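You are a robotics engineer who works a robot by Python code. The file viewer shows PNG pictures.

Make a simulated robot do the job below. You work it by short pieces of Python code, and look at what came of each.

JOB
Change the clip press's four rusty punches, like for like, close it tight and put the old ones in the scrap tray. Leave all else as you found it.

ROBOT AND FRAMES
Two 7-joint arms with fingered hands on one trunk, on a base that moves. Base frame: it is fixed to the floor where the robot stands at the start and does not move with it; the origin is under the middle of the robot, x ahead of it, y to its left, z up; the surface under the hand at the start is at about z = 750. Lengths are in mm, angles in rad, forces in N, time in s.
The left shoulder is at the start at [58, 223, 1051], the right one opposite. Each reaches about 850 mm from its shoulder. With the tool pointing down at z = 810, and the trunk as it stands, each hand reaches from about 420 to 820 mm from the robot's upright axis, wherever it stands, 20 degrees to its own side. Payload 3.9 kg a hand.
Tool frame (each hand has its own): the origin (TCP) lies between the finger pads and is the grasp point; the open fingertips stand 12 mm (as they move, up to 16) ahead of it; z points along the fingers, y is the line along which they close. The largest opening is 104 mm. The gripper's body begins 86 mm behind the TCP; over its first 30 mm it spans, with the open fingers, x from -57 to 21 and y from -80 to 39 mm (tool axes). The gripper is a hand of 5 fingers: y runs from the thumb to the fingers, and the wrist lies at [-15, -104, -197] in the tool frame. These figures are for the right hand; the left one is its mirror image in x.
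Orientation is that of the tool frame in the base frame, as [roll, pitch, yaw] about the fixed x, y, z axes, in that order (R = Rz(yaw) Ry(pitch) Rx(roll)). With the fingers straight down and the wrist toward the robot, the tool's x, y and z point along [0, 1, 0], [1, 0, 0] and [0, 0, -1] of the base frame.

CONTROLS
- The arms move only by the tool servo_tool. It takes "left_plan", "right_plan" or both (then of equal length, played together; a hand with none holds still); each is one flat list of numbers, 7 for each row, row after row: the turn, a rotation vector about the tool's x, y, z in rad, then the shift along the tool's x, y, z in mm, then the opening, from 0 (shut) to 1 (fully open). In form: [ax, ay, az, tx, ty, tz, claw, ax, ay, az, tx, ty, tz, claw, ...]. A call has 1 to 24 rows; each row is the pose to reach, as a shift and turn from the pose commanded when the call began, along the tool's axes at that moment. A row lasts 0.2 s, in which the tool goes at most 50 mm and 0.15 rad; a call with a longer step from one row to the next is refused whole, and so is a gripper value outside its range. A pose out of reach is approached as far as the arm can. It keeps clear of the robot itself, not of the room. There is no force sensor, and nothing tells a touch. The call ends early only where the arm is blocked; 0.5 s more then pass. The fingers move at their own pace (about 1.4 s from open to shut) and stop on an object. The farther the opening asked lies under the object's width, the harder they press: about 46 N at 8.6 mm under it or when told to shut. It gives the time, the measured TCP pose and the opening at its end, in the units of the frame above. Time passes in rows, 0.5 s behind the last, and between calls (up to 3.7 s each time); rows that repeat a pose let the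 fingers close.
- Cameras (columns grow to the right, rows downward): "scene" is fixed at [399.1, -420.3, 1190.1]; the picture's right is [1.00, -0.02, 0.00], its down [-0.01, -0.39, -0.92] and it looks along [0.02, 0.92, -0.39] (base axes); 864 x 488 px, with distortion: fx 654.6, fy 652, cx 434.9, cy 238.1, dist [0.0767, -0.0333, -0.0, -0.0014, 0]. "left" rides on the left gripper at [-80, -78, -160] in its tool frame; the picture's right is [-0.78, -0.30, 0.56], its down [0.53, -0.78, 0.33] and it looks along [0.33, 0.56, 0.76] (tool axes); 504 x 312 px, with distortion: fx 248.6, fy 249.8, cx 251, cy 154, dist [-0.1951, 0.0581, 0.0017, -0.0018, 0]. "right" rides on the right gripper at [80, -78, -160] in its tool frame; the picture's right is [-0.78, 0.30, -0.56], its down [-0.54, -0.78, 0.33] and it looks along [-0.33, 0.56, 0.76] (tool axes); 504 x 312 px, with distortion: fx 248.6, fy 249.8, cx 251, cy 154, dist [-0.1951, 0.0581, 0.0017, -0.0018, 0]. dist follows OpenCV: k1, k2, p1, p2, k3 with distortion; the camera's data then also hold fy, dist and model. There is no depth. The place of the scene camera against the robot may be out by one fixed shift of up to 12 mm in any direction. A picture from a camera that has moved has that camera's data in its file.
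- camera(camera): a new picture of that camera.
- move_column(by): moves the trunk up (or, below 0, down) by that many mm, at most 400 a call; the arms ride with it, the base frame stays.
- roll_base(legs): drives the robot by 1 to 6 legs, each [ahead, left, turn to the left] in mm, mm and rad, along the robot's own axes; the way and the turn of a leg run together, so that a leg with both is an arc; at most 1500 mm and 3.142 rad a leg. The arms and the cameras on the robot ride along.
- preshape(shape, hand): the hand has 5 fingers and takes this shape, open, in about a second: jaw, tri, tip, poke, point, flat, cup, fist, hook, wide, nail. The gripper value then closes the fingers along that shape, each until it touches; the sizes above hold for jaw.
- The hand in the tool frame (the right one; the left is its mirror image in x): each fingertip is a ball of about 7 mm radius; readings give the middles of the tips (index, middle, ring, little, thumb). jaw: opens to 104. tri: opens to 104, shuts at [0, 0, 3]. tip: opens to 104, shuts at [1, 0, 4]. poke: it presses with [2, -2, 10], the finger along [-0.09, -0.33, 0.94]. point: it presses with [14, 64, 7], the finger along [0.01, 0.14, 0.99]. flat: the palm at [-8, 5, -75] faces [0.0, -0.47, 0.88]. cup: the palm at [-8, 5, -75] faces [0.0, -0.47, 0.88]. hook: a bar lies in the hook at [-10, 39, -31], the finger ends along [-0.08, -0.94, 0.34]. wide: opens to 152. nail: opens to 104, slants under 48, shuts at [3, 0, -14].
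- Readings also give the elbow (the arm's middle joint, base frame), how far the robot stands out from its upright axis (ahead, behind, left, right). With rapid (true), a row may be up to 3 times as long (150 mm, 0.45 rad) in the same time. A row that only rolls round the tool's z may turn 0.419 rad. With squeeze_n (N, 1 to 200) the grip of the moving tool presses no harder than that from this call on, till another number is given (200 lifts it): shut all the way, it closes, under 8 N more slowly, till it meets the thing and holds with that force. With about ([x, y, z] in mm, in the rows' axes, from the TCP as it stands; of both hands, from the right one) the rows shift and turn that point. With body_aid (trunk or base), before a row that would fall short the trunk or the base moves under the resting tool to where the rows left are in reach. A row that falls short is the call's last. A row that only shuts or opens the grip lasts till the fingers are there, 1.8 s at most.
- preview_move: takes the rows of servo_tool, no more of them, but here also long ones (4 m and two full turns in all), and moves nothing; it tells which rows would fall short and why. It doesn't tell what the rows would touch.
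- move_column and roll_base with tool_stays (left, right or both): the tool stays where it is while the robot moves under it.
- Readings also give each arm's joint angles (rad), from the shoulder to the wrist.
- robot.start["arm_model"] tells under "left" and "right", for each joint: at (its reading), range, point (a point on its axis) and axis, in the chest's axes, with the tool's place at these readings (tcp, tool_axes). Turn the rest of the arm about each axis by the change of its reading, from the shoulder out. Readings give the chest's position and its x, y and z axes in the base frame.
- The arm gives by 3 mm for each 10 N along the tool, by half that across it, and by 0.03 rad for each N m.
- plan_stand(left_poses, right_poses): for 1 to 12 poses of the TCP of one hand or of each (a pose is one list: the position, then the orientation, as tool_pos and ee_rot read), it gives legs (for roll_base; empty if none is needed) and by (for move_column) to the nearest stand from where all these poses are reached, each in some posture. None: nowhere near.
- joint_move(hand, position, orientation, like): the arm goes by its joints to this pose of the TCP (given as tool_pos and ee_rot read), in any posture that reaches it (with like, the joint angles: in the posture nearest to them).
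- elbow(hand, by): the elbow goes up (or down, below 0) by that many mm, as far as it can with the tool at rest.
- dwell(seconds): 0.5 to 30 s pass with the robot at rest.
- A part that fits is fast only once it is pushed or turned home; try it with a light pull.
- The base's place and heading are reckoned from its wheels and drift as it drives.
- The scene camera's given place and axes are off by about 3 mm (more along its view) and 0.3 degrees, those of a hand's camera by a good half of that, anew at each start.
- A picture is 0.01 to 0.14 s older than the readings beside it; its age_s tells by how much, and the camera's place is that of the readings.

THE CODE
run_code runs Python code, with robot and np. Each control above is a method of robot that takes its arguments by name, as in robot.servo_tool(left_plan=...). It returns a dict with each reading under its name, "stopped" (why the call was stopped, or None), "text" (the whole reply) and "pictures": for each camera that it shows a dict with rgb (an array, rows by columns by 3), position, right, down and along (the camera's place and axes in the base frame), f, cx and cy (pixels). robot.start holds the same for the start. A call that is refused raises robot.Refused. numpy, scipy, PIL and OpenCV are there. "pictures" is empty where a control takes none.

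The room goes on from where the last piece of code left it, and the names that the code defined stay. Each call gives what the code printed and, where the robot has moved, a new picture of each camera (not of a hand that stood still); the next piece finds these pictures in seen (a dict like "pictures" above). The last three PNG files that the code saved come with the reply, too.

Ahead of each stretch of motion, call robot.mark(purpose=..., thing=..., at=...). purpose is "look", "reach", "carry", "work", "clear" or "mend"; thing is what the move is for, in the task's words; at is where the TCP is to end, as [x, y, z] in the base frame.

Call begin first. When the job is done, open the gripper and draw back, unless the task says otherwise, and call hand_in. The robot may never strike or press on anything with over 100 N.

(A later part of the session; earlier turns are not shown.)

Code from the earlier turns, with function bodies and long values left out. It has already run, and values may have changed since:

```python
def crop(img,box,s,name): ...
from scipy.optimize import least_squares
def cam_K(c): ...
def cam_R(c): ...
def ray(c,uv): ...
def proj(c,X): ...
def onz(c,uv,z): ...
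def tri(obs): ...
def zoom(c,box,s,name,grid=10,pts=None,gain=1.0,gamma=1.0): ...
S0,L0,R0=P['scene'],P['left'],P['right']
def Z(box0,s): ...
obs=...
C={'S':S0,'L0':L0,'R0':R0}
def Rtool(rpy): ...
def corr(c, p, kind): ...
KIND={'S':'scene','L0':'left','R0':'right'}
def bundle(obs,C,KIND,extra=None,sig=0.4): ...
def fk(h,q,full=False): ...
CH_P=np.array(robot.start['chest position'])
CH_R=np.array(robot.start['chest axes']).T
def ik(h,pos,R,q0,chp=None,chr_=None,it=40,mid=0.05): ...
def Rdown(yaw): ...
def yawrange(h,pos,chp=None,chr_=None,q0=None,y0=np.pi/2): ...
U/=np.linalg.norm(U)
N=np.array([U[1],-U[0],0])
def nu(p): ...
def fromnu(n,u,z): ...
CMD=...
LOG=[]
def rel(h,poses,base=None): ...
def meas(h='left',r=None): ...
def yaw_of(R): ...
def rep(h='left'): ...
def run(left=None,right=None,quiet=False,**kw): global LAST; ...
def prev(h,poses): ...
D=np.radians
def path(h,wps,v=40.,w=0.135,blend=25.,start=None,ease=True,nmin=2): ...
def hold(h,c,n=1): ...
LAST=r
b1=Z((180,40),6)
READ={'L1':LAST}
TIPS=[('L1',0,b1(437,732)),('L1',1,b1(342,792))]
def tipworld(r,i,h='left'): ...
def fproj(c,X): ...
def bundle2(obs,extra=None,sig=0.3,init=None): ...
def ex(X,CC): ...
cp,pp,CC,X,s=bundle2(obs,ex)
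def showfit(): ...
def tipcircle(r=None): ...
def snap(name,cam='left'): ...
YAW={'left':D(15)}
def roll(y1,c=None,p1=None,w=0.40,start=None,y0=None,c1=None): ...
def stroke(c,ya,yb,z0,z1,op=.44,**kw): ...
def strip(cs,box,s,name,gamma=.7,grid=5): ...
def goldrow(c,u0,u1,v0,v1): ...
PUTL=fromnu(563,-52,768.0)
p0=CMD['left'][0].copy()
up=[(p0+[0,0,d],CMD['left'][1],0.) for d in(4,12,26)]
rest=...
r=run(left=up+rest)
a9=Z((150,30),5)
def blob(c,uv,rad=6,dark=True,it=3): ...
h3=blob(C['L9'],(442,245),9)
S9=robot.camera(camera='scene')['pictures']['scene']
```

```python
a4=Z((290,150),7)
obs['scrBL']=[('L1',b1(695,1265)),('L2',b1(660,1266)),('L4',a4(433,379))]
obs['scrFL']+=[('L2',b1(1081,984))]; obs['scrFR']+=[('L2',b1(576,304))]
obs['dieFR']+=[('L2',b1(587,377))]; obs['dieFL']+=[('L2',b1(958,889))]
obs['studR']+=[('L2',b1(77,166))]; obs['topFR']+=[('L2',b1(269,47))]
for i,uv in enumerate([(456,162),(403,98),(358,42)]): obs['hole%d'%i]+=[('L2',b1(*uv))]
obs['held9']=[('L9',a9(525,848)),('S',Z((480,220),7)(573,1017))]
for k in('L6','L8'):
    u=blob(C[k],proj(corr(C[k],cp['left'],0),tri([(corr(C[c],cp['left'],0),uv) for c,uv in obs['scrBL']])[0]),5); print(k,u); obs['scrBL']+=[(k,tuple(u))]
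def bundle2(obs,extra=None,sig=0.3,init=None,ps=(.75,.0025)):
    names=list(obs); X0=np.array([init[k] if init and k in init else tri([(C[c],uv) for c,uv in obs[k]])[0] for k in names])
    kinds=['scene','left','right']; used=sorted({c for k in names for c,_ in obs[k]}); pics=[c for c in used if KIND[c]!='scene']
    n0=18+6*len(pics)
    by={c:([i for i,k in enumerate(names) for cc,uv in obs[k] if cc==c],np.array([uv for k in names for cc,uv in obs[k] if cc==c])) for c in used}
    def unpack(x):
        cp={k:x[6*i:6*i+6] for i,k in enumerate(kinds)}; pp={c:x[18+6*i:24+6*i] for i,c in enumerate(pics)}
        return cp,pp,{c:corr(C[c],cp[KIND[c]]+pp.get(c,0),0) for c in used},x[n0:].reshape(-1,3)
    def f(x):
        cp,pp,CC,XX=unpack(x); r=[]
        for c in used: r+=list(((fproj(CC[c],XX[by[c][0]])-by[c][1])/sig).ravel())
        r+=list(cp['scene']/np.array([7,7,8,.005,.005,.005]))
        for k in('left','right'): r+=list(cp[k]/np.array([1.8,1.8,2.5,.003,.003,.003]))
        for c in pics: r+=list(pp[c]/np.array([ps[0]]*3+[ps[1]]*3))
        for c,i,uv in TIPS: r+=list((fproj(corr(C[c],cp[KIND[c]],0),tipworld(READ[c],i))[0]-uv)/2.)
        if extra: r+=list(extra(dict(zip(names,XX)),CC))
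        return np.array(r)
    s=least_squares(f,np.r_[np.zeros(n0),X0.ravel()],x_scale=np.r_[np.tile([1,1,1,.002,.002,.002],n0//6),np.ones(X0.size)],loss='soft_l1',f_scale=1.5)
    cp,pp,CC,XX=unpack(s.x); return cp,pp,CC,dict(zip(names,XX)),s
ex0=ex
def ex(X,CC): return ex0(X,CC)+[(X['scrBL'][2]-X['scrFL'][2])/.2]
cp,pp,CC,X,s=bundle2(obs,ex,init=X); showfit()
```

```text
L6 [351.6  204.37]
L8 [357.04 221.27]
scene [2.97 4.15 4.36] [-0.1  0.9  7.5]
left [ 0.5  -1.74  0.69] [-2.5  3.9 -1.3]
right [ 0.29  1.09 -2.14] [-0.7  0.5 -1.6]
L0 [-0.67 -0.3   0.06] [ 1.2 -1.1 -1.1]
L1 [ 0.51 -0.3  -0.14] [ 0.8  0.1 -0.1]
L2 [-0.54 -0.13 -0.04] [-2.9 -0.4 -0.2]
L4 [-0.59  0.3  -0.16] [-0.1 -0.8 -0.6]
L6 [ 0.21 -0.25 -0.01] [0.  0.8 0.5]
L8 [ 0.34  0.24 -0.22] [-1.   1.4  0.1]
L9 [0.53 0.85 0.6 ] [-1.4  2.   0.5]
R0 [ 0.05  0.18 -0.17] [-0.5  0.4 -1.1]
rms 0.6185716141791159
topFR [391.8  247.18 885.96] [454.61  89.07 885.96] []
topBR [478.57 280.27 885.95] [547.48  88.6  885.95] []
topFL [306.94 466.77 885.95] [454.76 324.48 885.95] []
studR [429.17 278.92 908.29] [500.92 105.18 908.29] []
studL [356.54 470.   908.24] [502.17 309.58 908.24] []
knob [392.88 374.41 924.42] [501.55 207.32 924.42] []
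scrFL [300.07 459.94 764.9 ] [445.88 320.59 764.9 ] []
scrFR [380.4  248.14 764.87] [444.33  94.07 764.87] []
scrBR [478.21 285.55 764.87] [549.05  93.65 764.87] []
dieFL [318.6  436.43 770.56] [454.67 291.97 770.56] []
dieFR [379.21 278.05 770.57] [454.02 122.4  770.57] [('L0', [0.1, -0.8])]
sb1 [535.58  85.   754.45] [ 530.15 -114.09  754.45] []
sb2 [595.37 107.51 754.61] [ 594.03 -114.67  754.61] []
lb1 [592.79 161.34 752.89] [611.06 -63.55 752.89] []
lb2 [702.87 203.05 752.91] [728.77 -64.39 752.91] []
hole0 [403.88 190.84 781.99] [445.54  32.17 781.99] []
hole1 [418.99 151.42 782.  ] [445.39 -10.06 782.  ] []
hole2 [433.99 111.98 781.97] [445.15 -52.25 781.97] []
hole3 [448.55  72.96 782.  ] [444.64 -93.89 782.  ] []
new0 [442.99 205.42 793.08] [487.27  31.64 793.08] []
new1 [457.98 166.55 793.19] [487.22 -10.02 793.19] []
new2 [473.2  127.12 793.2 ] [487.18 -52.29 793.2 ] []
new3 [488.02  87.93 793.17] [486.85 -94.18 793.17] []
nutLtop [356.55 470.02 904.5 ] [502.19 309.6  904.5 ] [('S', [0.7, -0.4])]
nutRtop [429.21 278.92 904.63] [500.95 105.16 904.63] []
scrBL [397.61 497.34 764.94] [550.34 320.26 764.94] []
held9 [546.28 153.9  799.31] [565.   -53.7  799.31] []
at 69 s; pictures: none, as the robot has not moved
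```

```python
PUTL[2]=767.9
Rk=CMD['left'][1]
ps=[(PUTL+[0,0,d],Rk,0.) for d in(22,12,5,1.5,0,0)]
r=run(left=ps)
S10=robot.camera(camera='scene')['pictures']['scene']; snap('L10')
robot.mark(purpose='clear',thing='left thumb nut',at=(PUTL+[0,0,25]).round(1).tolist())
r=run(left=hold('left',.44))
S11=robot.camera(camera='scene')['pictures']['scene']; snap('L11')
strip([S10,S11],(530,360,595,420),11,'c.png')
strip([C['L10'],C['L11']],(220,165,300,240),9,'a.png')
nutR=np.array([429.4,279.0,904.0])
ps=[(PUTL+[0,0,40],Rk,.44),(fromnu(545,20,950),Rdown(D(50)),.44),(nutR+[0,0,35],Rdown(D(5)),.44),(nutR,Rdown(D(0)),.44)]+[(nutR,Rdown(D(y)),0) for y in range(20,241,20)]
print(prev('left',ps)); print(r['text'])
```

```text
left t 70.5 pos [543.4 153.9 769.1] err [-0.4  -0.86  1.2 ] roterr(mrad) [ 1. -3.  2.] yaw 80.1 w 21.6 stop None
left t 72.5 pos [544.2 155.4 767.5] err [ 0.4   0.64 -0.4 ] roterr(mrad) [ 2.  2. -0.] yaw 80.0 w 42.6 stop None
left hand would fall short: row 15, 16 (row 15: joint 2, 7 at its end (1 is at the shoulder); short by 2.0 mm and 0.157 rad; another posture of the arm reaches the last pose; with body_aid the robot looks for a place from which the rows are in reach)
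left fingertips at the last pose, as now bent (base frame): [[410.0, 302.0, 900.0], [400.0, 287.0, 900.0], [423.0, 255.0, 960.0], [418.0, 245.0, 966.0], [454.0, 267.0, 901.0]]
time_s: 72.5
left_tool_pos: [544.2, 155.4, 767.5]
left_ee_rot: [-3.139, -0.002, 1.396]
left_gripper_width: 42.6
left_shape: tri
left_fingertips: [[-10.0, 28.0, 4.2], [9.6, 28.7, 3.9], [25.1, -7.4, -56.0], [37.1, -8.6, -61.8], [0.0, -28.7, 2.8]]
left_joint angles: [-1.054, 2.484, 0.84, 1.922, 0.885, -0.766, 1.478]
left_elbow: [314.9, 410.3, 1127.5]
right_tool_pos: [399.1, -92.1, 1170.1]
right_ee_rot: [-3.14, 0.002, 2.355]
right_gripper_width: 103.7
right_shape: jaw
right_fingertips: [[5.0, 58.8, 3.4], [-11.9, 59.0, 4.6], [-28.0, 59.7, 0.1], [-42.2, 56.6, -19.6], [-0.9, -59.0, 1.6]]
right_joint angles: [2.241, 0.67, -1.084, 1.791, -1.272, 1.644, -2.613]
right_elbow: [290.0, -415.8, 1185.9]
left joints allow a turn about the tool's z of: [0.524, -0.349]
trunk travel left (down, up): [-175.0, 216.0]
robot x, y, heading: [0.8, 1.5, -0.004]
stands out: [611.0, 424.0, 489.0, 489.0]
chest position: [20.9, -0.0, 1054.6]
chest axes: [[0.9853, 0.0, -0.1709], [0.0, 1.0, -0.0001], [0.1709, 0.0001, 0.9853]]
at 72 s; pictures: scene, left, c.png, a.png
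```

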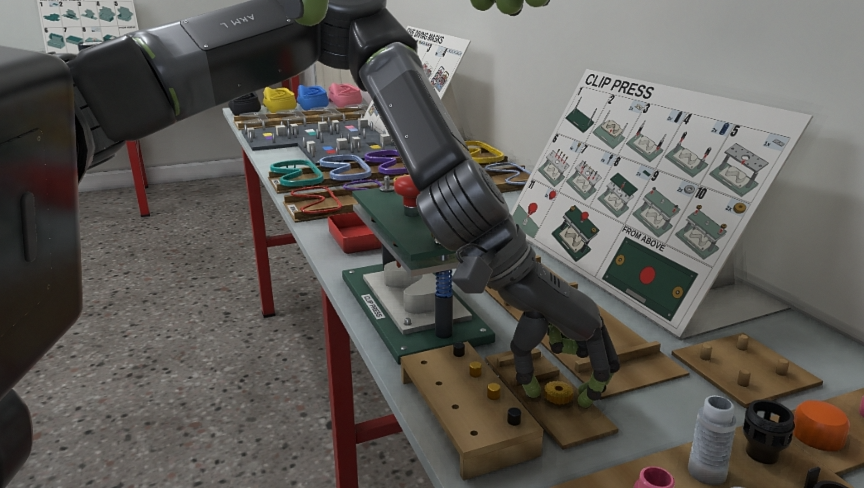

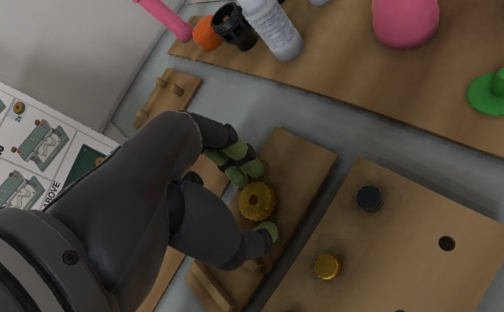

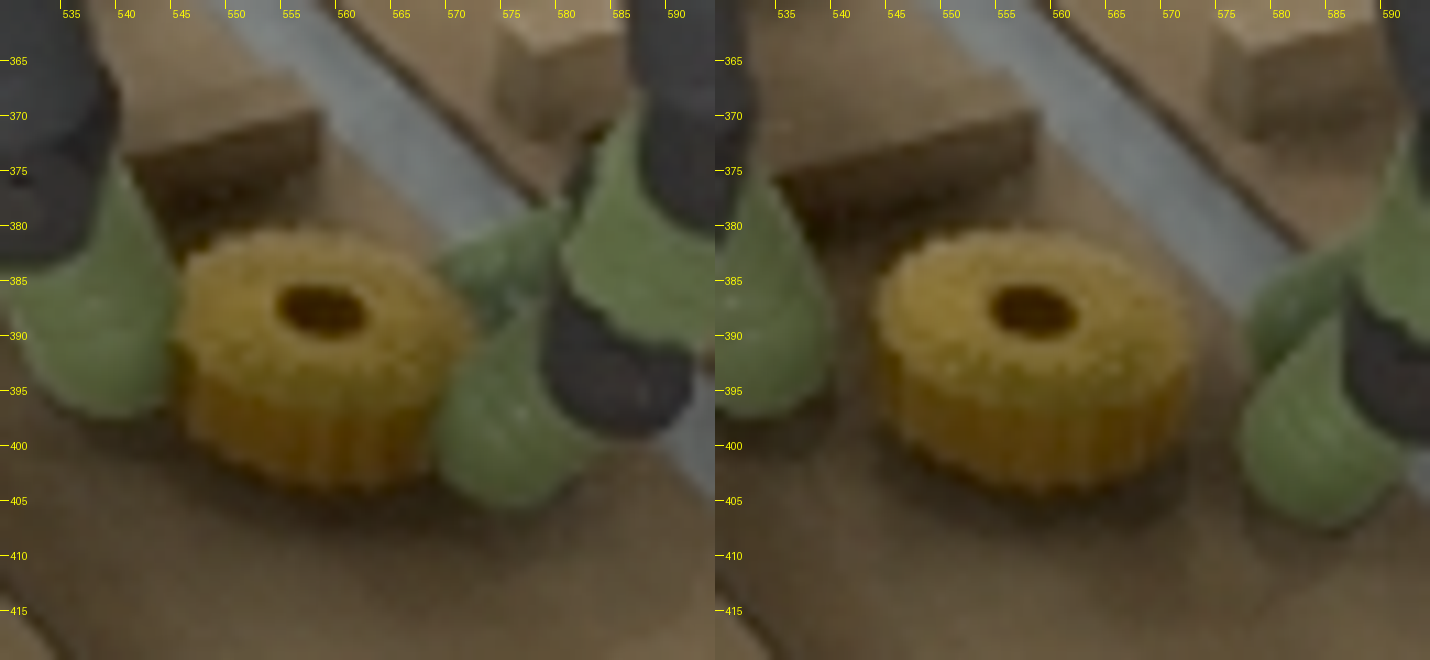

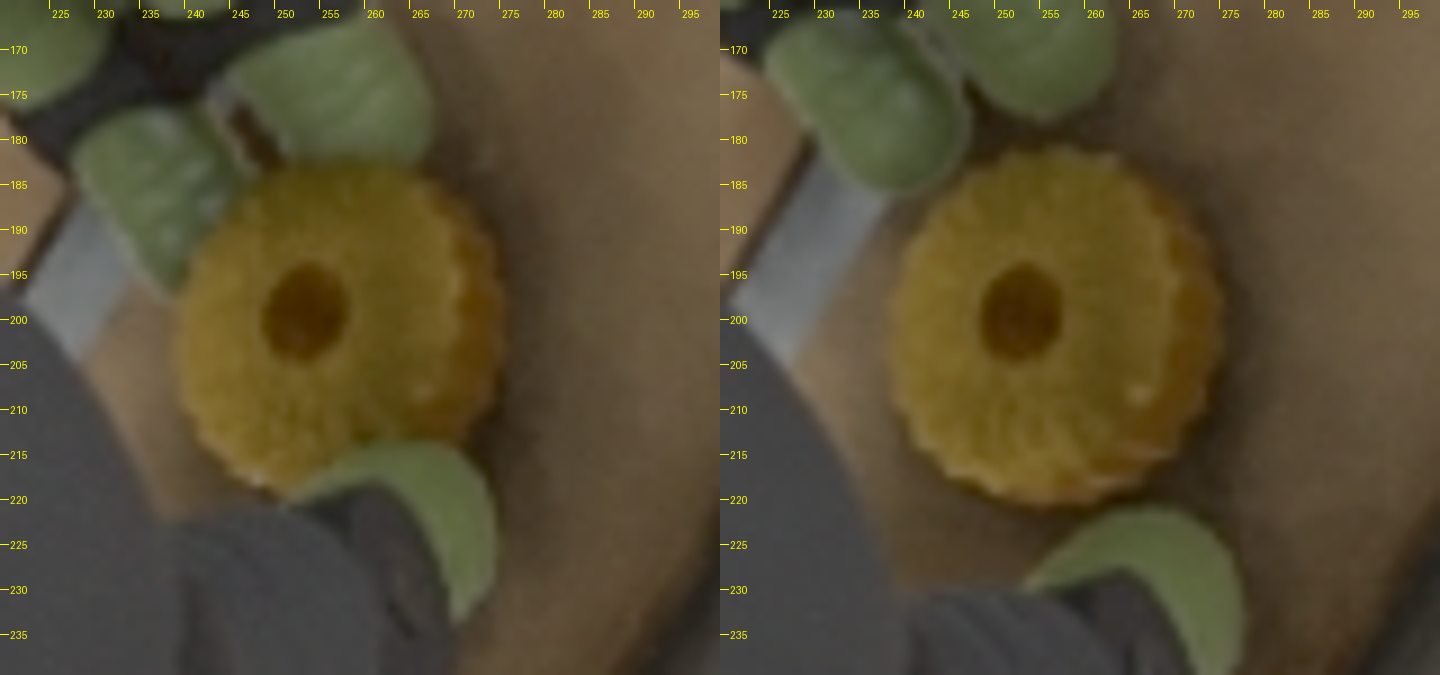

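```python
def simq(q,poses,mid=0.0):
    out=[]
    for p,R,c in poses:
        q,e=ik('left',p,R,q,it=12,mid=mid); out.append((q.copy(),e))
    return out
def elb(q): return CH_P+CH_R@fk('left',q,True)[2][3]
for L in LOG: print(np.array(L['left_joint angles']),np.array(L['left_elbow']),np.round(np.degrees(yaw_of(L['cmd']['left'][1]))))
q8=np.array([-0.286, 2.295, 0.145, 1.791, 2.033, -1.73, 2.936])
print('sim carry',simq(q8,up+rest)[-1])
qn=np.array(LAST['left_joint angles'])
ps=path('left',[(PUTL+[0,0,40],Rk,.44),(fromnu(545,20,950),Rdown(D(50)),.44),(nutR+[0,0,35],Rdown(D(5)),.44),(nutR,Rdown(D(0)),.44)])
o=simq(qn,ps); print('at nutR',o[-1],elb(o[-1][0]))
o2=simq(o[-1][0],[(nutR,Rdown(D(y)),0) for y in range(10,241,10)])
for y,(q,e) in list(zip(range(10,241,10),o2))[::3]: print(y,q,round(e,1),elb(q))
print('normal branch')
q,e=ik('left',nutR,Rdown(0),[1.3,1.2,-1,2,1.8,-1.3,-.8],it=80); print(q,e,elb(q))
o2=simq(q,[(nutR,Rdown(D(y)),0) for y in range(10,241,10)])
for y,(q,e) in list(zip(range(10,241,10),o2))[::3]: print(y,q,round(e,1),elb(q))
```

```text
[ 1.36  1.48 -0.83  1.5   2.2  -1.96 -1.49] [ 106.3  548.1 1048.4] -10.0
[ 1.25  1.69 -0.92  1.65  2.27 -1.55 -1.28] [  45.5  548.6 1073. ] 15.0
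[ 1.22  1.7  -0.96  1.66  2.27 -1.5  -1.32] [  39.6  550.9 1071.4] 15.0
[-0.18  2.13  0.19  2.05  1.62 -1.72  2.6 ] [ 133.9  496.9 1211.6] -155.0
[-0.22  2.19  0.19  1.97  1.75 -1.72  2.7 ] [ 148.9  487.2 1224.1] -145.0
[-0.22  2.19  0.19  1.98  1.75 -1.72  2.7 ] [ 148.9  487.2 1224.1] -145.0
[-0.2   2.21  0.17  1.97  1.76 -1.71  2.69] [ 151.2  483.6 1226.7] -145.0
[-0.21  2.21  0.17  1.97  1.76 -1.71  2.69] [ 146.3  485.9 1229.3] -145.0
[-0.2   2.2   0.18  1.97  1.76 -1.72  2.69] [ 145.6  486.7 1226.2] -145.0
[-0.26  2.29  0.14  1.85  1.96 -1.71  2.86] [ 168.5  468.4 1237.1] -128.0
[-0.29  2.29  0.14  1.79  2.03 -1.73  2.94] [ 172.4  467.3 1238.5] -120.0
[-0.98  2.47  0.84  1.94  0.99 -0.78  1.41] [ 306.4  410.1 1144.3] 80.0
[-1.05  2.48  0.84  1.92  0.89 -0.77  1.48] [ 313.5  409.9 1127.1] 80.0
[-1.05  2.48  0.84  1.92  0.89 -0.77  1.48] [ 314.9  410.3 1127.5] 80.0
sim carry (array([-0.96,  2.5 ,  0.81,  1.93,  0.98, -0.75,  1.44]), np.float64(1.20543740003983e-13))
at nutR (array([-0.82,  1.94,  1.01,  1.8 ,  2.35, -1.21, -1.16]), np.float64(3.6444133785004757e-13)) [ 175.51  522.39 1115.46]
10 [-0.77  1.89  0.98  1.87  2.27 -1.12 -0.97] 0.0 [ 159.9   529.   1111.16]
40 [-0.63  1.78  0.89  2.09  1.89 -0.94 -0.25] 0.0 [ 124.47  540.92 1098.43]
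70 [-0.55  1.77  0.84  2.27  1.41 -1.    0.6 ] 0.0 [ 120.24  541.22 1102.07]
100 [-0.56  1.94  0.84  2.36  1.18 -1.24  1.36] 0.0 [ 154.45  524.03 1138.62]
130 [-0.62  2.18  0.87  2.33  1.26 -1.51  1.97] 0.0 [ 207.48  483.98 1181.12]
160 [-0.69  2.37  0.91  2.18  1.5  -1.7   2.44] 0.0 [ 250.6   441.43 1200.75]
190 [-0.75  2.48  0.92  1.97  1.77 -1.82  2.82] 0.0 [ 277.41  413.34 1201.93]
220 [-0.68  2.54  0.71  1.77  2.12 -1.74  2.97] 37.1 [ 274.54  399.24 1221.76]
normal branch
[ 1.44  1.2  -1.04  1.8   2.06 -1.47 -0.96] 2.3999307910541095e-13 [ 187.7   523.03 1021.07]
10 [ 1.44  1.26 -1.04  1.87  2.01 -1.37 -0.8 ] 0.0 [ 171.41  529.97 1025.08]
40 [ 1.44  1.39 -1.07  2.09  1.75 -1.15 -0.19] 0.0 [ 133.81  542.19 1036.92]
70 [ 1.48  1.4  -1.09  2.27  1.35 -1.21  0.55] 0.0 [ 130.97  542.97 1039.84]
100 [ 1.52  1.26 -1.12  2.36  1.09 -1.57  1.21] 0.0 [ 173.58  529.7  1033.03]
130 [ 1.6   1.05 -1.21  2.33  1.04 -1.98  1.76] 4.6 [ 234.45  498.88 1032.05]
160 [ 2.08  0.89 -1.78  2.18  1.35 -1.98  2.4 ] 7.8 [ 266.35  466.36 1119.76]
190 [ 2.22  0.74 -2.    1.97  1.68 -1.98  2.84] 1.4 [ 285.71  431.99 1159.15]
220 [ 2.47  0.52 -2.45  1.76  2.13 -1.73  2.97] 35.1 [ 283.95  374.04 1233.18]
at 72 s; pictures: none, as the robot has not moved
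```

```python
robot.mark(purpose='reach',thing='right thumb nut of the clip press',at=nutR.tolist())
ps=path('left',[(PUTL+[0,0,45],Rdown(D(72)),.44),(fromnu(548,15,945),Rdown(D(22)),.44),(nutR+[0,0,42],Rdown(D(-18)),.44),(nutR+[0,0,8],Rdown(D(-25)),.44),(nutR,Rdown(D(-25)),.44)],blend=35,w=.14)
o=simq(qn,ps); print(len(ps),o[-1]); print(prev('left',ps))
o2=simq(o[-1][0],[(nutR,Rdown(D(y)),0) for y in range(-15,196,10)]); print(o2[-1])
r=run(left=ps+[(nutR,ps[-1][1],0.)],squeeze_n=35); YAW['left']=D(-25); print(r['left_fingertips'],tipcircle())
snap('L12'); zoom(C['L12'],(215,165,295,235),10,'a.png',grid=5)
SR=[robot.camera(camera='scene')['pictures']['scene']]; zoom(SR[0],(410,195,480,260),14,'c.png',grid=5,gamma=.7)
```

```text
16 (array([-0.97,  2.07,  1.15,  1.65,  2.41, -1.47, -1.53]), np.float64(3.550734513041766e-13))
every row is in reach
left fingertips at the last pose, as now bent (base frame): [[410.0, 259.0, 900.0], [425.0, 250.0, 900.0], [455.0, 276.0, 960.0], [466.0, 272.0, 966.0], [441.0, 306.0, 901.0]]
(array([-0.84,  2.44,  1.02,  1.93,  1.77, -1.91,  2.89]), np.float64(2.3813801561804707e-13))
left t 77.8 pos [432.3 278.6 903.6] err [ 2.9 -0.4 -0.4] roterr(mrad) [-1.  2.  2.] yaw -24.9 w 17.0 stop None
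[[-11.1, 16.4, 3.5], [4.2, 18.3, 4.1], [24.6, -6.5, -59.9], [36.0, -8.1, -65.6], [0.7, -18.4, 2.4]] (array([-1.33,  0.31]), np.float64(18.821108235989605), array([430.95, 278.88, 900.27]))
at 78 s; pictures: scene, left, a.png, c.png
```

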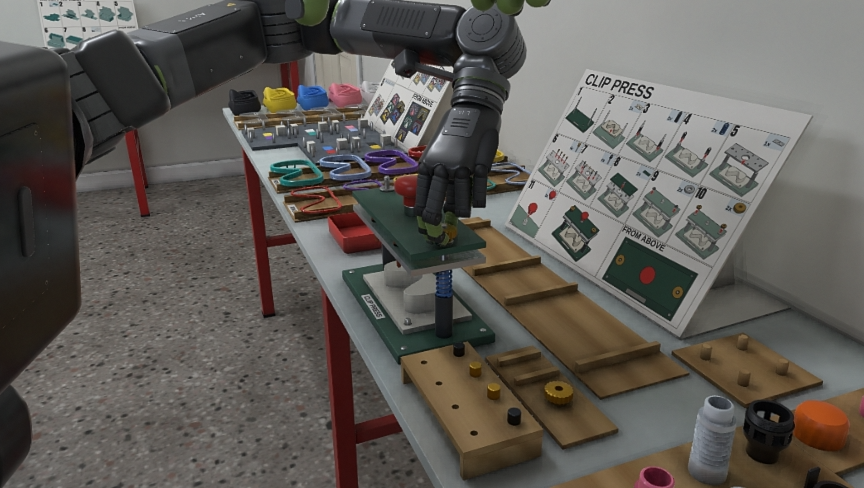

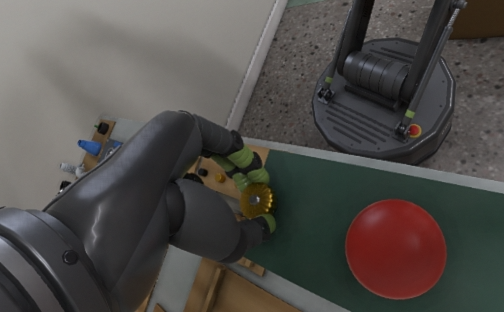

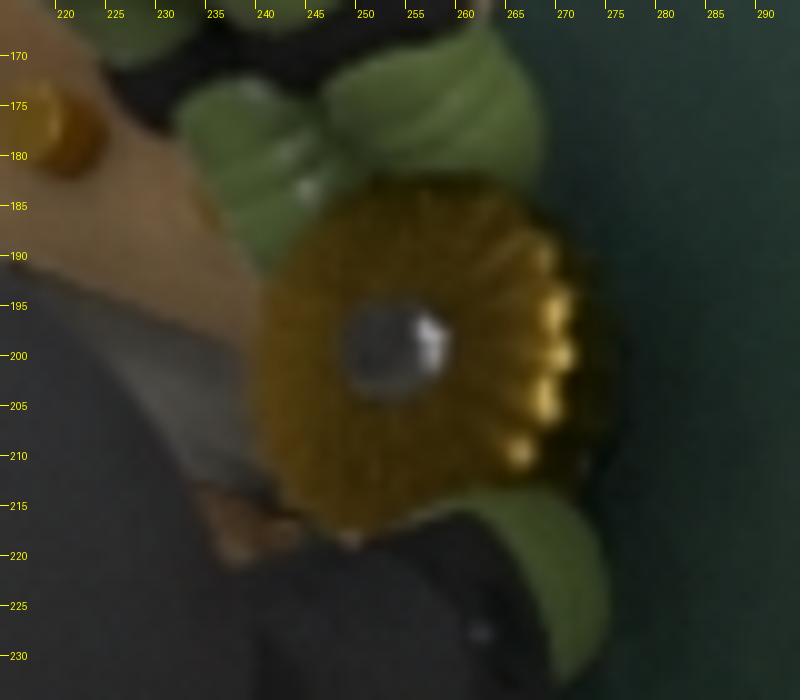

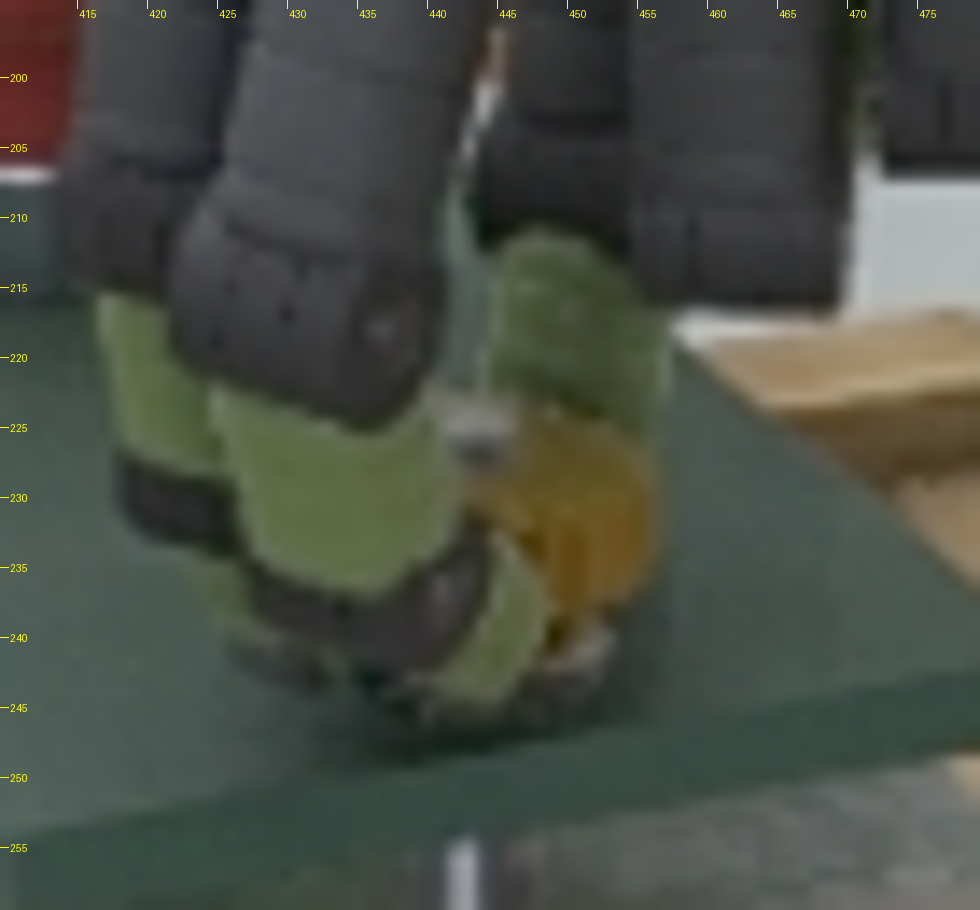

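```python
robot.mark(purpose='work',thing='right thumb nut: unscrew',at=[428.8,278.8,905])
cR=(428.8,278.8)
r=run(left=roll(D(192),0.,p1=(*cR,904.8))); print(r['left_fingertips'],r['left_joint angles'])
snap('L13'); SR.append(robot.camera(camera='scene')['pictures']['scene'])
zoom(C['L13'],(215,165,295,235),10,'a.png',grid=5)
r=stroke(cR,-25,192,905.0,906.3,squeeze_n=20); SR.append(robot.camera(camera='scene')['pictures']['scene']); snap('L14')
strip([C['L13'],C['L14']],(220,165,300,240),9,'a.png')
strip([S0]+SR[1:],(425,210,462,250),14,'c.png')
```

```text
left t 80.7 pos [429.2 278.  903.1] err [ 0.4 -0.8 -1.7] roterr(mrad) [ 4. -0. -3.] yaw -168.2 w 14.8 stop None
[[-13.8, 14.6, 4.3], [9.4, 15.7, 2.0], [24.8, -4.1, -64.1], [37.3, -6.0, -70.2], [3.1, -17.2, 2.2]] [-0.745, 2.475, 0.915, 1.97, 1.785, -1.826, 2.848]
left t 89.4 pos [429.3 280.6 906. ] err [ 0.5  1.8 -0.3] roterr(mrad) [4. 1. 1.] yaw -167.9 w 21.2 stop None
[[-8.2, 16.3, 2.8], [7.2, 17.4, 3.2], [25.2, -3.9, -66.1], [36.3, -6.1, -70.8], [1.2, -20.2, 2.2]] (array([ 0.76, -0.85]), np.float64(19.35313471860653), array([428.73, 279.62, 903.26]))
at 89 s; pictures: scene, left, a.png, c.png
```

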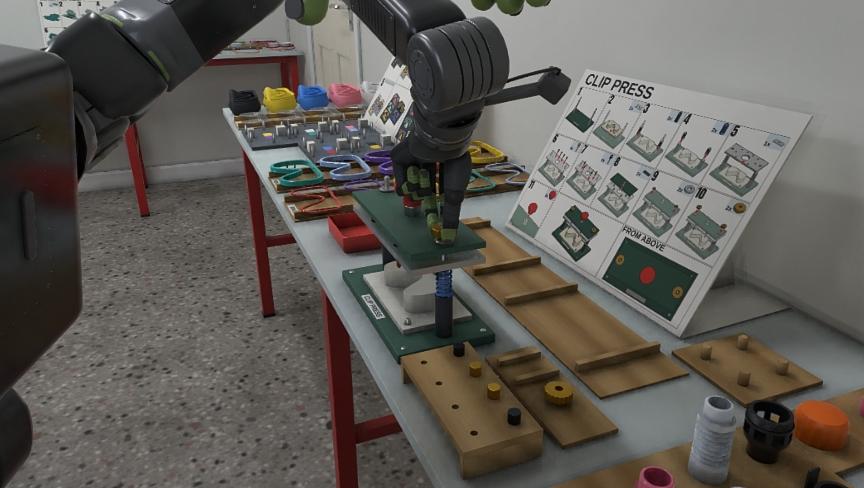

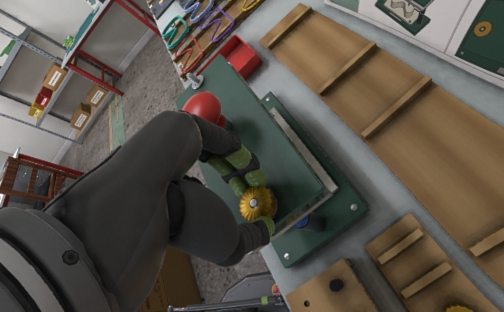

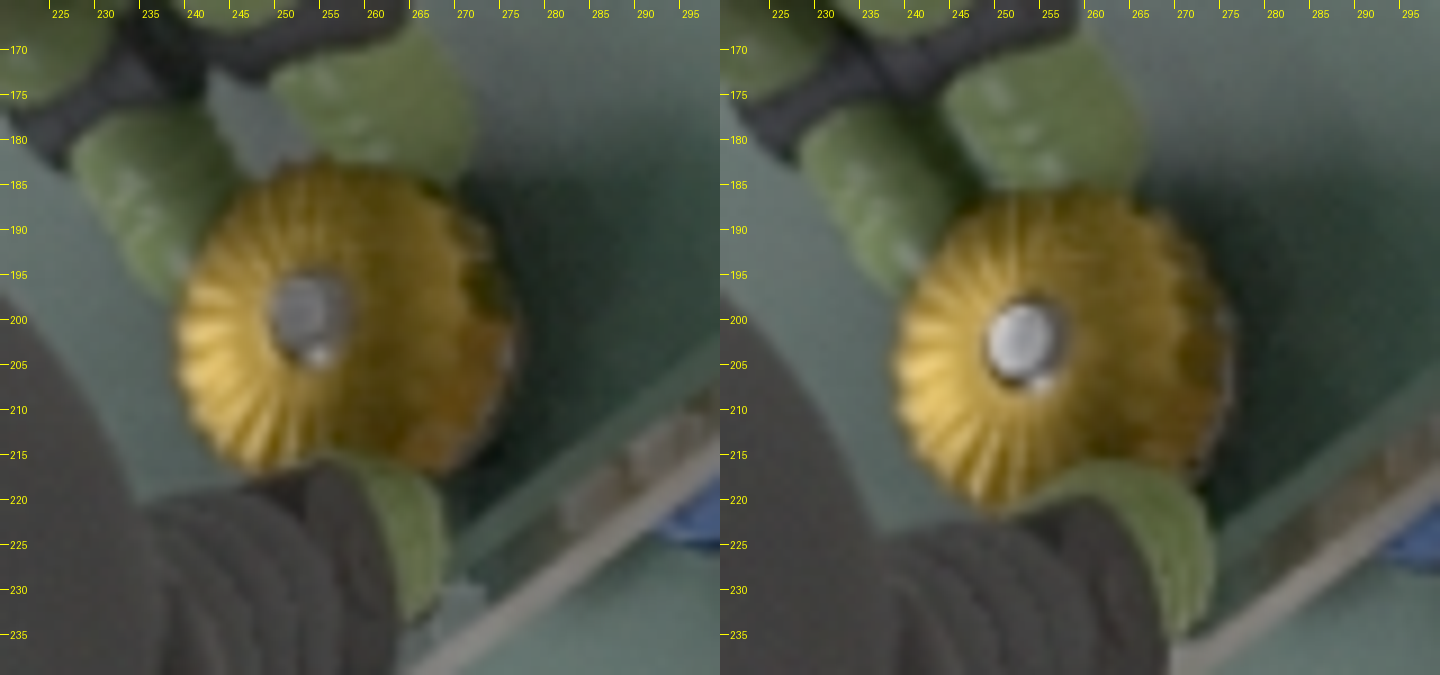

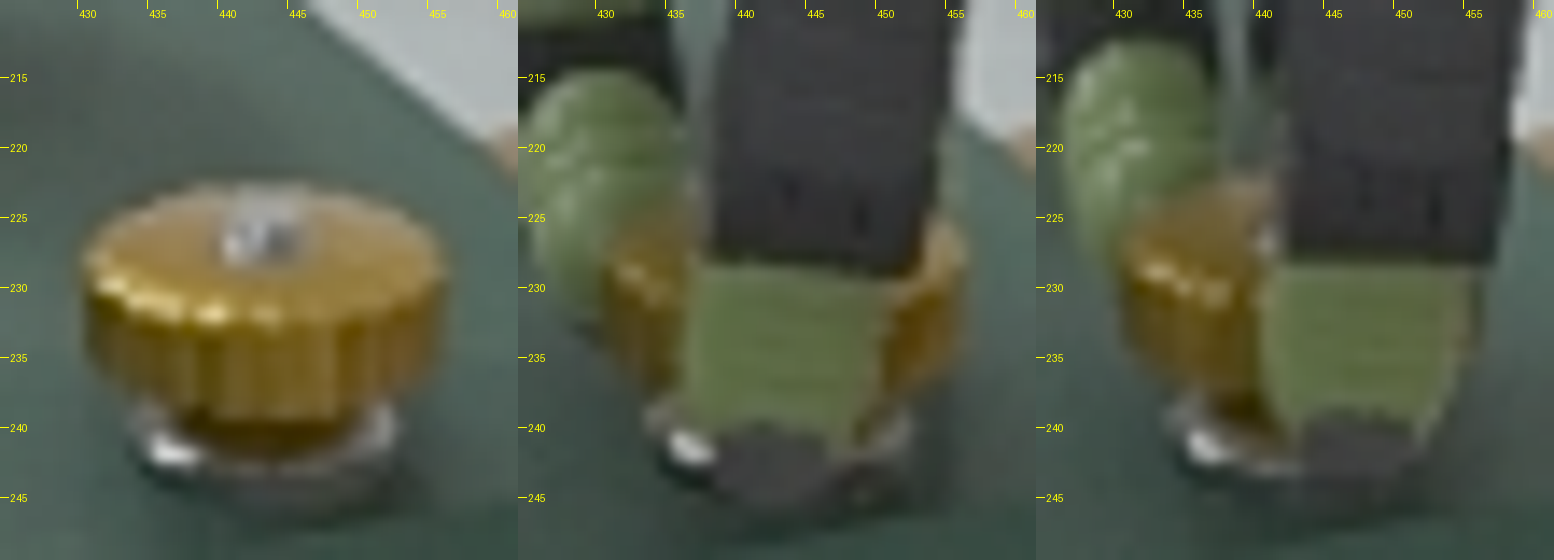

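```python
zz=905.0
for k in range(4):
    zz+=.9; r=stroke(cR,-25,192,zz,zz+(1.5 if k<3 else 3.5)); SR.append(robot.camera(camera='scene')['pictures']['scene'])
    print(k+3,goldrow(SR[-1],432,439,212,246))
snap('L15'); zoom(C['L15'],(215,165,295,235),10,'a.png',grid=5)
strip(SR[-4:],(425,205,462,250),10,'c.png')
```

```text
left t 97.4 pos [427.9 280.2 907.1] err [-0.9  1.4 -0.3] roterr(mrad) [2. 2. 2.] yaw -167.9 w 18.1 stop None
[[-9.5, 16.0, 4.0], [7.6, 15.9, 4.2], [25.2, -3.9, -66.1], [36.5, -5.0, -70.3], [0.9, -19.4, 2.8]] (array([-1.05, -0.74]), np.float64(18.75688933484264), array([429.08, 279.7 , 903.43]))
3 230.45888039284534
left t 105.5 pos [431.5 279.5 907.4] err [ 2.7  0.7 -0.9] roterr(mrad) [ 2. -7. -2.] yaw -168.1 w 18.1 stop None
[[-8.3, 15.8, 4.4], [9.7, 16.7, 3.9], [25.2, -3.9, -66.1], [36.9, -5.7, -71.0], [1.2, -19.2, 3.2]] (array([ 1.53, -0.32]), np.float64(18.88132994529724), array([430.1 , 278.88, 903.56]))
4 229.8577155096102
left t 113.6 pos [429.3 280.  909.7] err [0.5 1.2 0.5] roterr(mrad) [ 2. -7. -2.] yaw -168.1 w 18.9 stop None
[[-8.9, 15.3, 3.4], [9.0, 16.8, 2.6], [25.1, -3.5, -64.9], [37.5, -6.4, -71.1], [2.4, -20.1, 2.7]] (array([ 1.47, -0.89]), np.float64(19.229124955637964), array([428.07, 278.83, 906.79]))
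5 229.19617047017616
left t 121.9 pos [429.2 280.  909.6] err [ 0.4  1.2 -2.5] roterr(mrad) [ 1. -2.  1.] yaw -167.9 w 18.9 stop None
[[-10.5, 15.7, 4.1], [9.2, 16.6, 4.0], [24.4, -5.0, -66.4], [37.5, -4.6, -71.0], [-0.4, -19.9, 3.4]] (array([ 0.11, -0.52]), np.float64(19.384643633373063), array([429.21, 279.47, 905.77]))
6 228.7065637904455
at 122 s; pictures: scene, left, a.png, c.png
```

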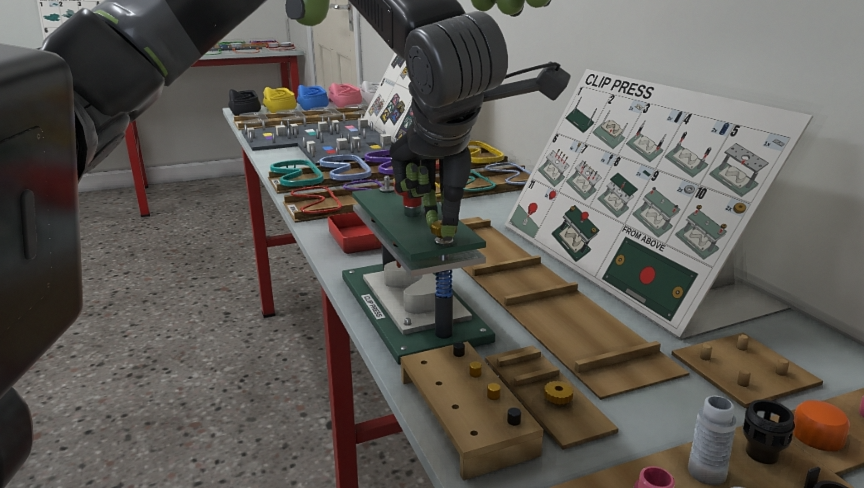

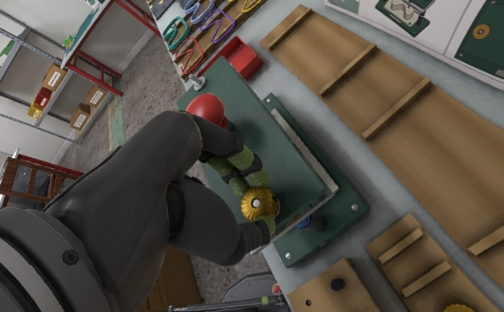

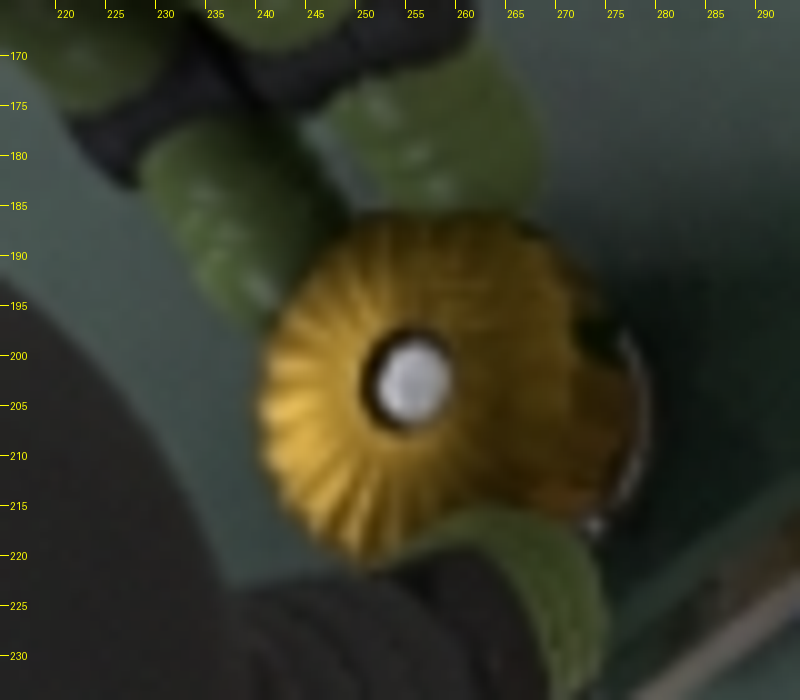

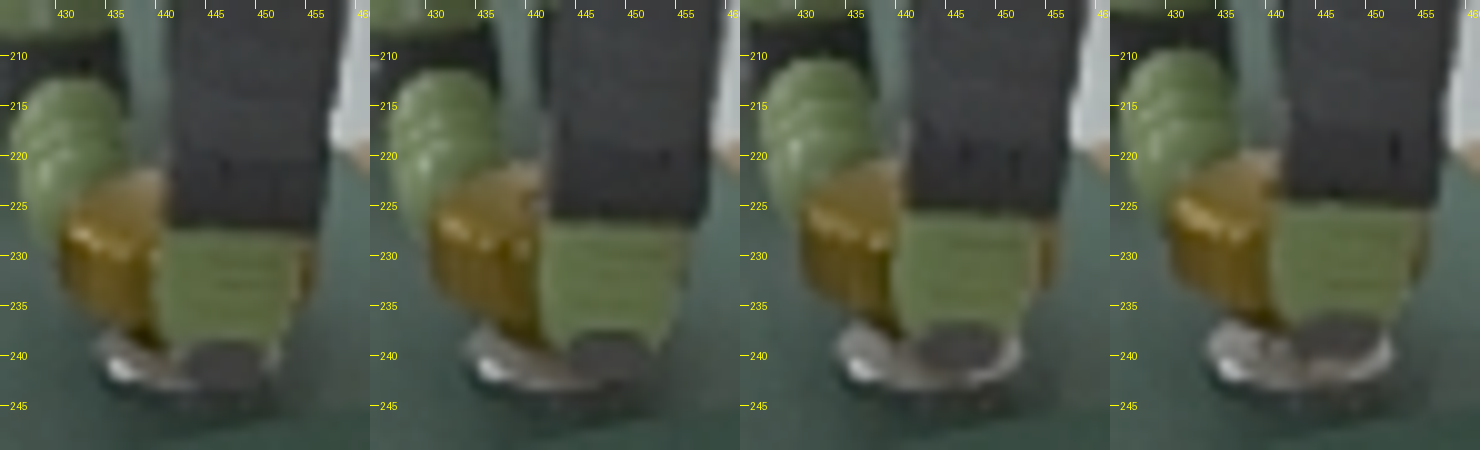

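```python
zz=908.9; r=stroke(cR,-25,192,zz,zz+4); SR.append(robot.camera(camera='scene')['pictures']['scene'])
print(goldrow(SR[-1],432,439,208,246))
snap('L16'); zoom(C['L16'],(215,165,295,235),10,'a.png',grid=5)
strip(SR[-3:],(425,205,462,250),10,'c.png')
```

```text
left t 130.2 pos [429.7 279.7 913.2] err [0.9 0.9 0.3] roterr(mrad) [ 1. -2. -1.] yaw -168.0 w 17.5 stop None
[[-8.5, 16.9, 5.3], [9.0, 15.9, 3.5], [24.9, -4.2, -64.8], [37.0, -6.4, -71.1], [-0.2, -19.7, 3.3]] (array([-0.72, -0.58]), np.float64(19.130244534523925), array([430.53, 279.29, 909.17]))
225.92055792111324
at 130 s; pictures: scene, a.png, c.png
```

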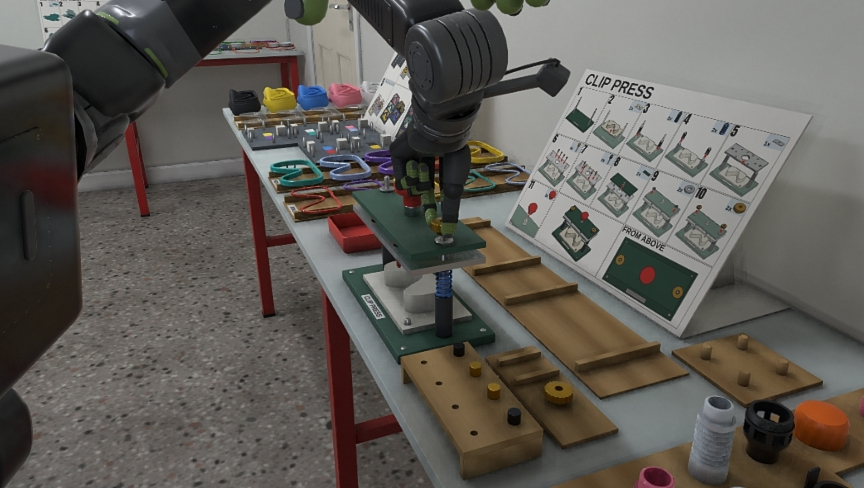

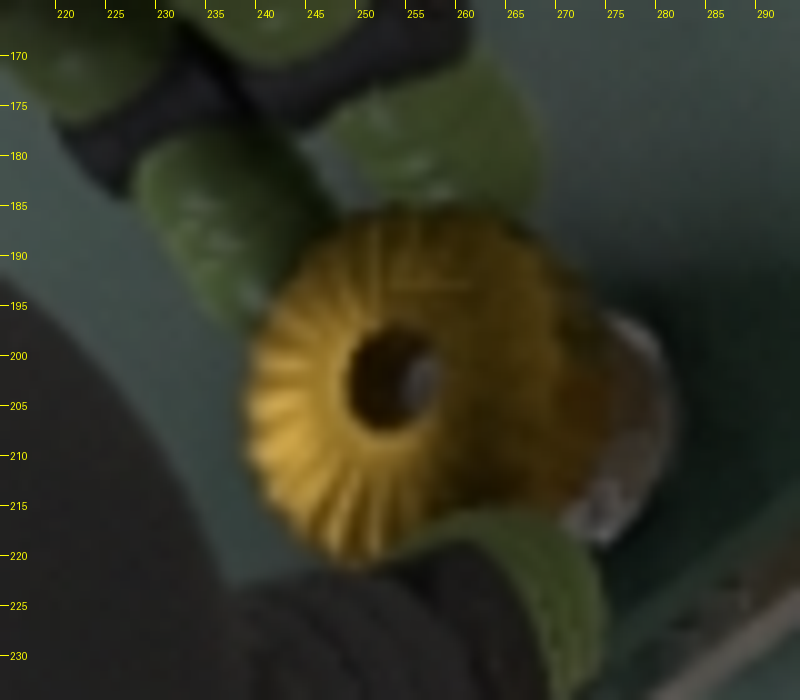

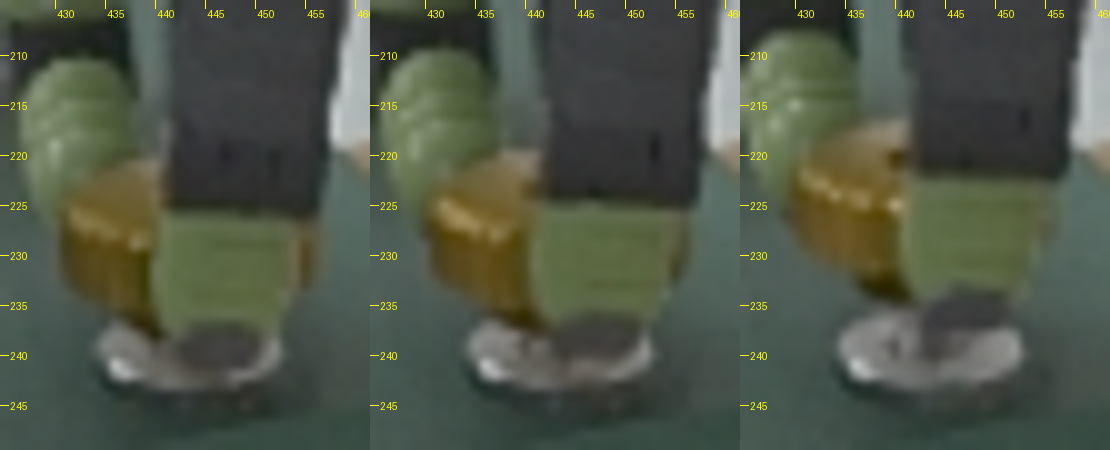

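```python
qn=np.array(LAST['left_joint angles']); p0=CMD['left'][0].copy()
for nm,PUT,yw in(('small',fromnu(563,-94,767.9),90),('small',fromnu(563,-94,767.9),75),('long',fromnu(660,25,766.3),90),('long',fromnu(655,25,766.3),60)):
    up=[(p0+[0,0,d],CMD['left'][1],0.) for d in(4,12,24)]
    rest=path('left',[(p0+[10,-8,42],Rdown(D(182)),0),(PUT+[-10,10,170],Rdown(D(yw+30)),0),(PUT+[0,0,25],Rdown(D(yw)),0),(PUT,None,0)],start=up[-1],w=.145,v=44,blend=40)
    o=simq(qn,up+rest); print(nm,yw,len(rest),o[-1],max(e for q,e in o),prev('left',up+rest)[:150])
```

```text
small 90 15 (array([-1.12,  2.54,  0.98,  1.84,  0.91, -0.97,  1.63]), np.float64(50.66238821367785)) 50.66238821367785 left hand would fall short: row 11, 12, 13, 17, 18 (row 11: joint 1, 2 at its end (1 is at the shoulder); short by 14.0 mm and 0.07 rad; another postu
small 75 17 (array([-1.12,  2.54,  0.94,  1.82,  0.94, -0.75,  1.36]), np.float64(19.46320739451298)) 19.46320739451298 every row is in reach
left fingertips at the last pose, as now bent (base frame): [[572.0, 104.0, 763.0], [577.0, 122.0, 764.0], [562.0, 142.0, 833.0]
long 90 15 (array([-1.11,  2.36,  0.85,  1.65,  1.06, -0.68,  1.22]), np.float64(9.90159619940337e-14)) 6.201819639918189e-13 every row is in reach
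left fingertips at the last pose, as now bent (base frame): [[623.0, 254.0, 761.0], [623.0, 272.0, 762.0], [603.0, 288.0, 831.0]
long 60 19 (array([-1.12,  2.31,  0.86,  1.54,  1.72, -0.44,  0.12]), np.float64(3.8845798289624023)) 4.964315035440842 every row is in reach
left fingertips at the last pose, as now bent (base frame): [[611.0, 246.0, 761.0], [620.0, 261.0, 762.0], [611.0, 285.0, 831.0]
at 130 s; pictures: scene
```

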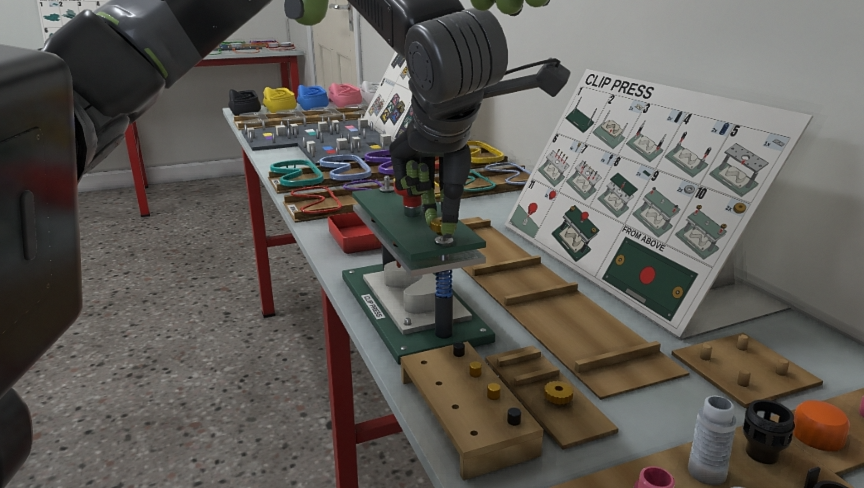

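```python
BOX={'base':((437,83,750),(558,331,772)),'plates':((454,88,858),(548,325,886)),'pillR':((490,95,750),(512,116,860)),'pillL':((491,299,750),(513,320,860)),
 'studR':((497,101,880),(505,109,908.5)),'studL':((498,305,880),(506,314,908.5)),'knob':((479,185,886),(524,230,937)),
 'rack':((424,-116,750),(509,54,782)),'tray':((458,406,750),(592,524,783)),'snork':((430,-500,750),(900,-195,890)),'tube':((800,-260,750),(860,-190,1020))}
def sdf(Pn):
    out={}
    for k,(a,b) in BOX.items():
        a=np.array(a);b=np.array(b); d=np.maximum(a-Pn,Pn-b); out[k]=np.linalg.norm(np.maximum(d,0),axis=1)+np.minimum(d.max(1),0)
    t=np.array([126,263.]);t/=np.linalg.norm(t); rel_=Pn[:,[0,2]]-[779,750]; al=np.clip(rel_@t,0,292)
    out['poster']=np.hypot(np.linalg.norm(rel_-al[:,None]*t,axis=1),np.maximum(0,np.maximum(-Pn[:,1],Pn[:,1]-427)))
    return out
def handcaps(w):
    g=(w-30)/2
    return [('thumb',(-2,-33-g*.8,-14),(-5,-38-g*.5,-48),12),('thumb2',(-5,-38-g*.5,-48),(-8,-25,-100),18),('index',(-9,28+g,-6),(-10,37+g*.7,-27),10),('index2',(-10,37+g*.7,-27),(-12,35,-78),11),
     ('mid',(9,37+g*.7,-27),(10,38,-78),11),('ring',(27,25,-40),(45,20,-48),12),('ring2',(27,0,-50),(42,0,-58),12),('palm',(0,25,-90),(0,-50,-150),26),('palm2',(35,20,-88),(30,-50,-150),24),('adapt',(15,-55,-152),(15,-104,-197),42),('cam',(-80,-78,-160),(-85,-90,-175),25)]
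def clear(poses,q=None,skip=(),show=True):
    q=np.array(LAST['left_joint angles']) if q is None else q
    o=simq(q,poses); worst={}
    for i,((p,R,c),(qq,e)) in enumerate(zip(poses,o)):
        pts=CH_P+fk('left',qq,True)[2]@CH_R.T; wr=p+R@np.array([15,-104,-197.])
        caps=[(nm,p+R@np.array(a,float),p+R@np.array(b,float),r) for nm,a,b,r in handcaps(max(c*104,12))]+[('fore',pts[3],wr,46),('upper',pts[1],pts[3],55)]
        for nm,a,b,r in caps:
            Q=a+np.linspace(0,1,14)[:,None]*(b-a); Pn=np.c_[Q@N,Q@U,Q[:,2]]
            for k,d in sdf(Pn).items():
                if k in skip: continue
                v=d.min()-r
                if v<worst.get((nm,k),(1e9,))[0]: worst[(nm,k)]=(v,i)
    w=sorted(worst.items(),key=lambda x:x[1][0])[:5]
    if show: print('rows',len(poses),'q_end',o[-1][0],'elbow',elb(o[-1][0]).round(0),'max ik err %.1f'%max(e for _,e in o),[(k,round(v[0]),v[1]) for k,v in w])
    return o[-1][0]
PUTR=fromnu(660,28,766.3)
up=[(p0+[0,0,d],CMD['left'][1],0.) for d in(4,12,24)]
rest=path('left',[(p0+[10,-8,42],Rdown(D(182)),0),(PUTR+[-12,3,170],Rdown(D(120)),0),(PUTR+[0,0,14],Rdown(D(90)),0)],start=up[-1],w=.145,v=44,blend=50)
dn=[(PUTR+[0,0,d],Rdown(D(90)),0.) for d in(6,2,0.3,0)]
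_=clear(up+rest+dn)
```

```text
rows 21 q_end [-1.1   2.36  0.84  1.66  1.06 -0.68  1.22] elbow [ 293.  444. 1110.] max ik err 0.0 [(('index', 'studR'), 11, 0), (('thumb', 'studR'), 19, 0), (('index', 'plates'), 27, 0), (('adapt', 'plates'), 30, 20), (('index2', 'studR'), 33, 0)]
at 130 s; pictures: none, as the robot has not moved
```

```python
robot.mark(purpose='carry',thing='right thumb nut to the long board',at=PUTR.round(1).tolist())
r=run(left=up+rest+dn); YAW['left']=D(90)
S12=robot.camera(camera='scene')['pictures']['scene']
robot.mark(purpose='clear',thing='right thumb nut',at=(PUTR+[0,0,40]).round(1).tolist())
r=run(left=hold('left',.44))
S13=robot.camera(camera='scene')['pictures']['scene']; snap('L17')
u=proj(CC['S'],PUTR).astype(int); strip([S12,S13],(u[0]-32,u[1]-30,u[0]+33,u[1]+30),11,'c.png')
zoom(S13,(340,165,500,290),9,'a.png',gamma=0.7)
zoom(C['L17'],(220,165,300,240),9,'b.png')
```

```text
left t 134.7 pos [604.3 265.5 767.7] err [-1.08  1.12  1.4 ] roterr(mrad) [ 1. -1.  1.] yaw 90.1 w 17.9 stop None
left t 136.5 pos [606.1 266.4 766.4] err [0.72 2.02 0.1 ] roterr(mrad) [3. 1. 1.] yaw 90.1 w 46.9 stop None
at 136 s; pictures: scene, left, c.png, a.png, b.png
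```

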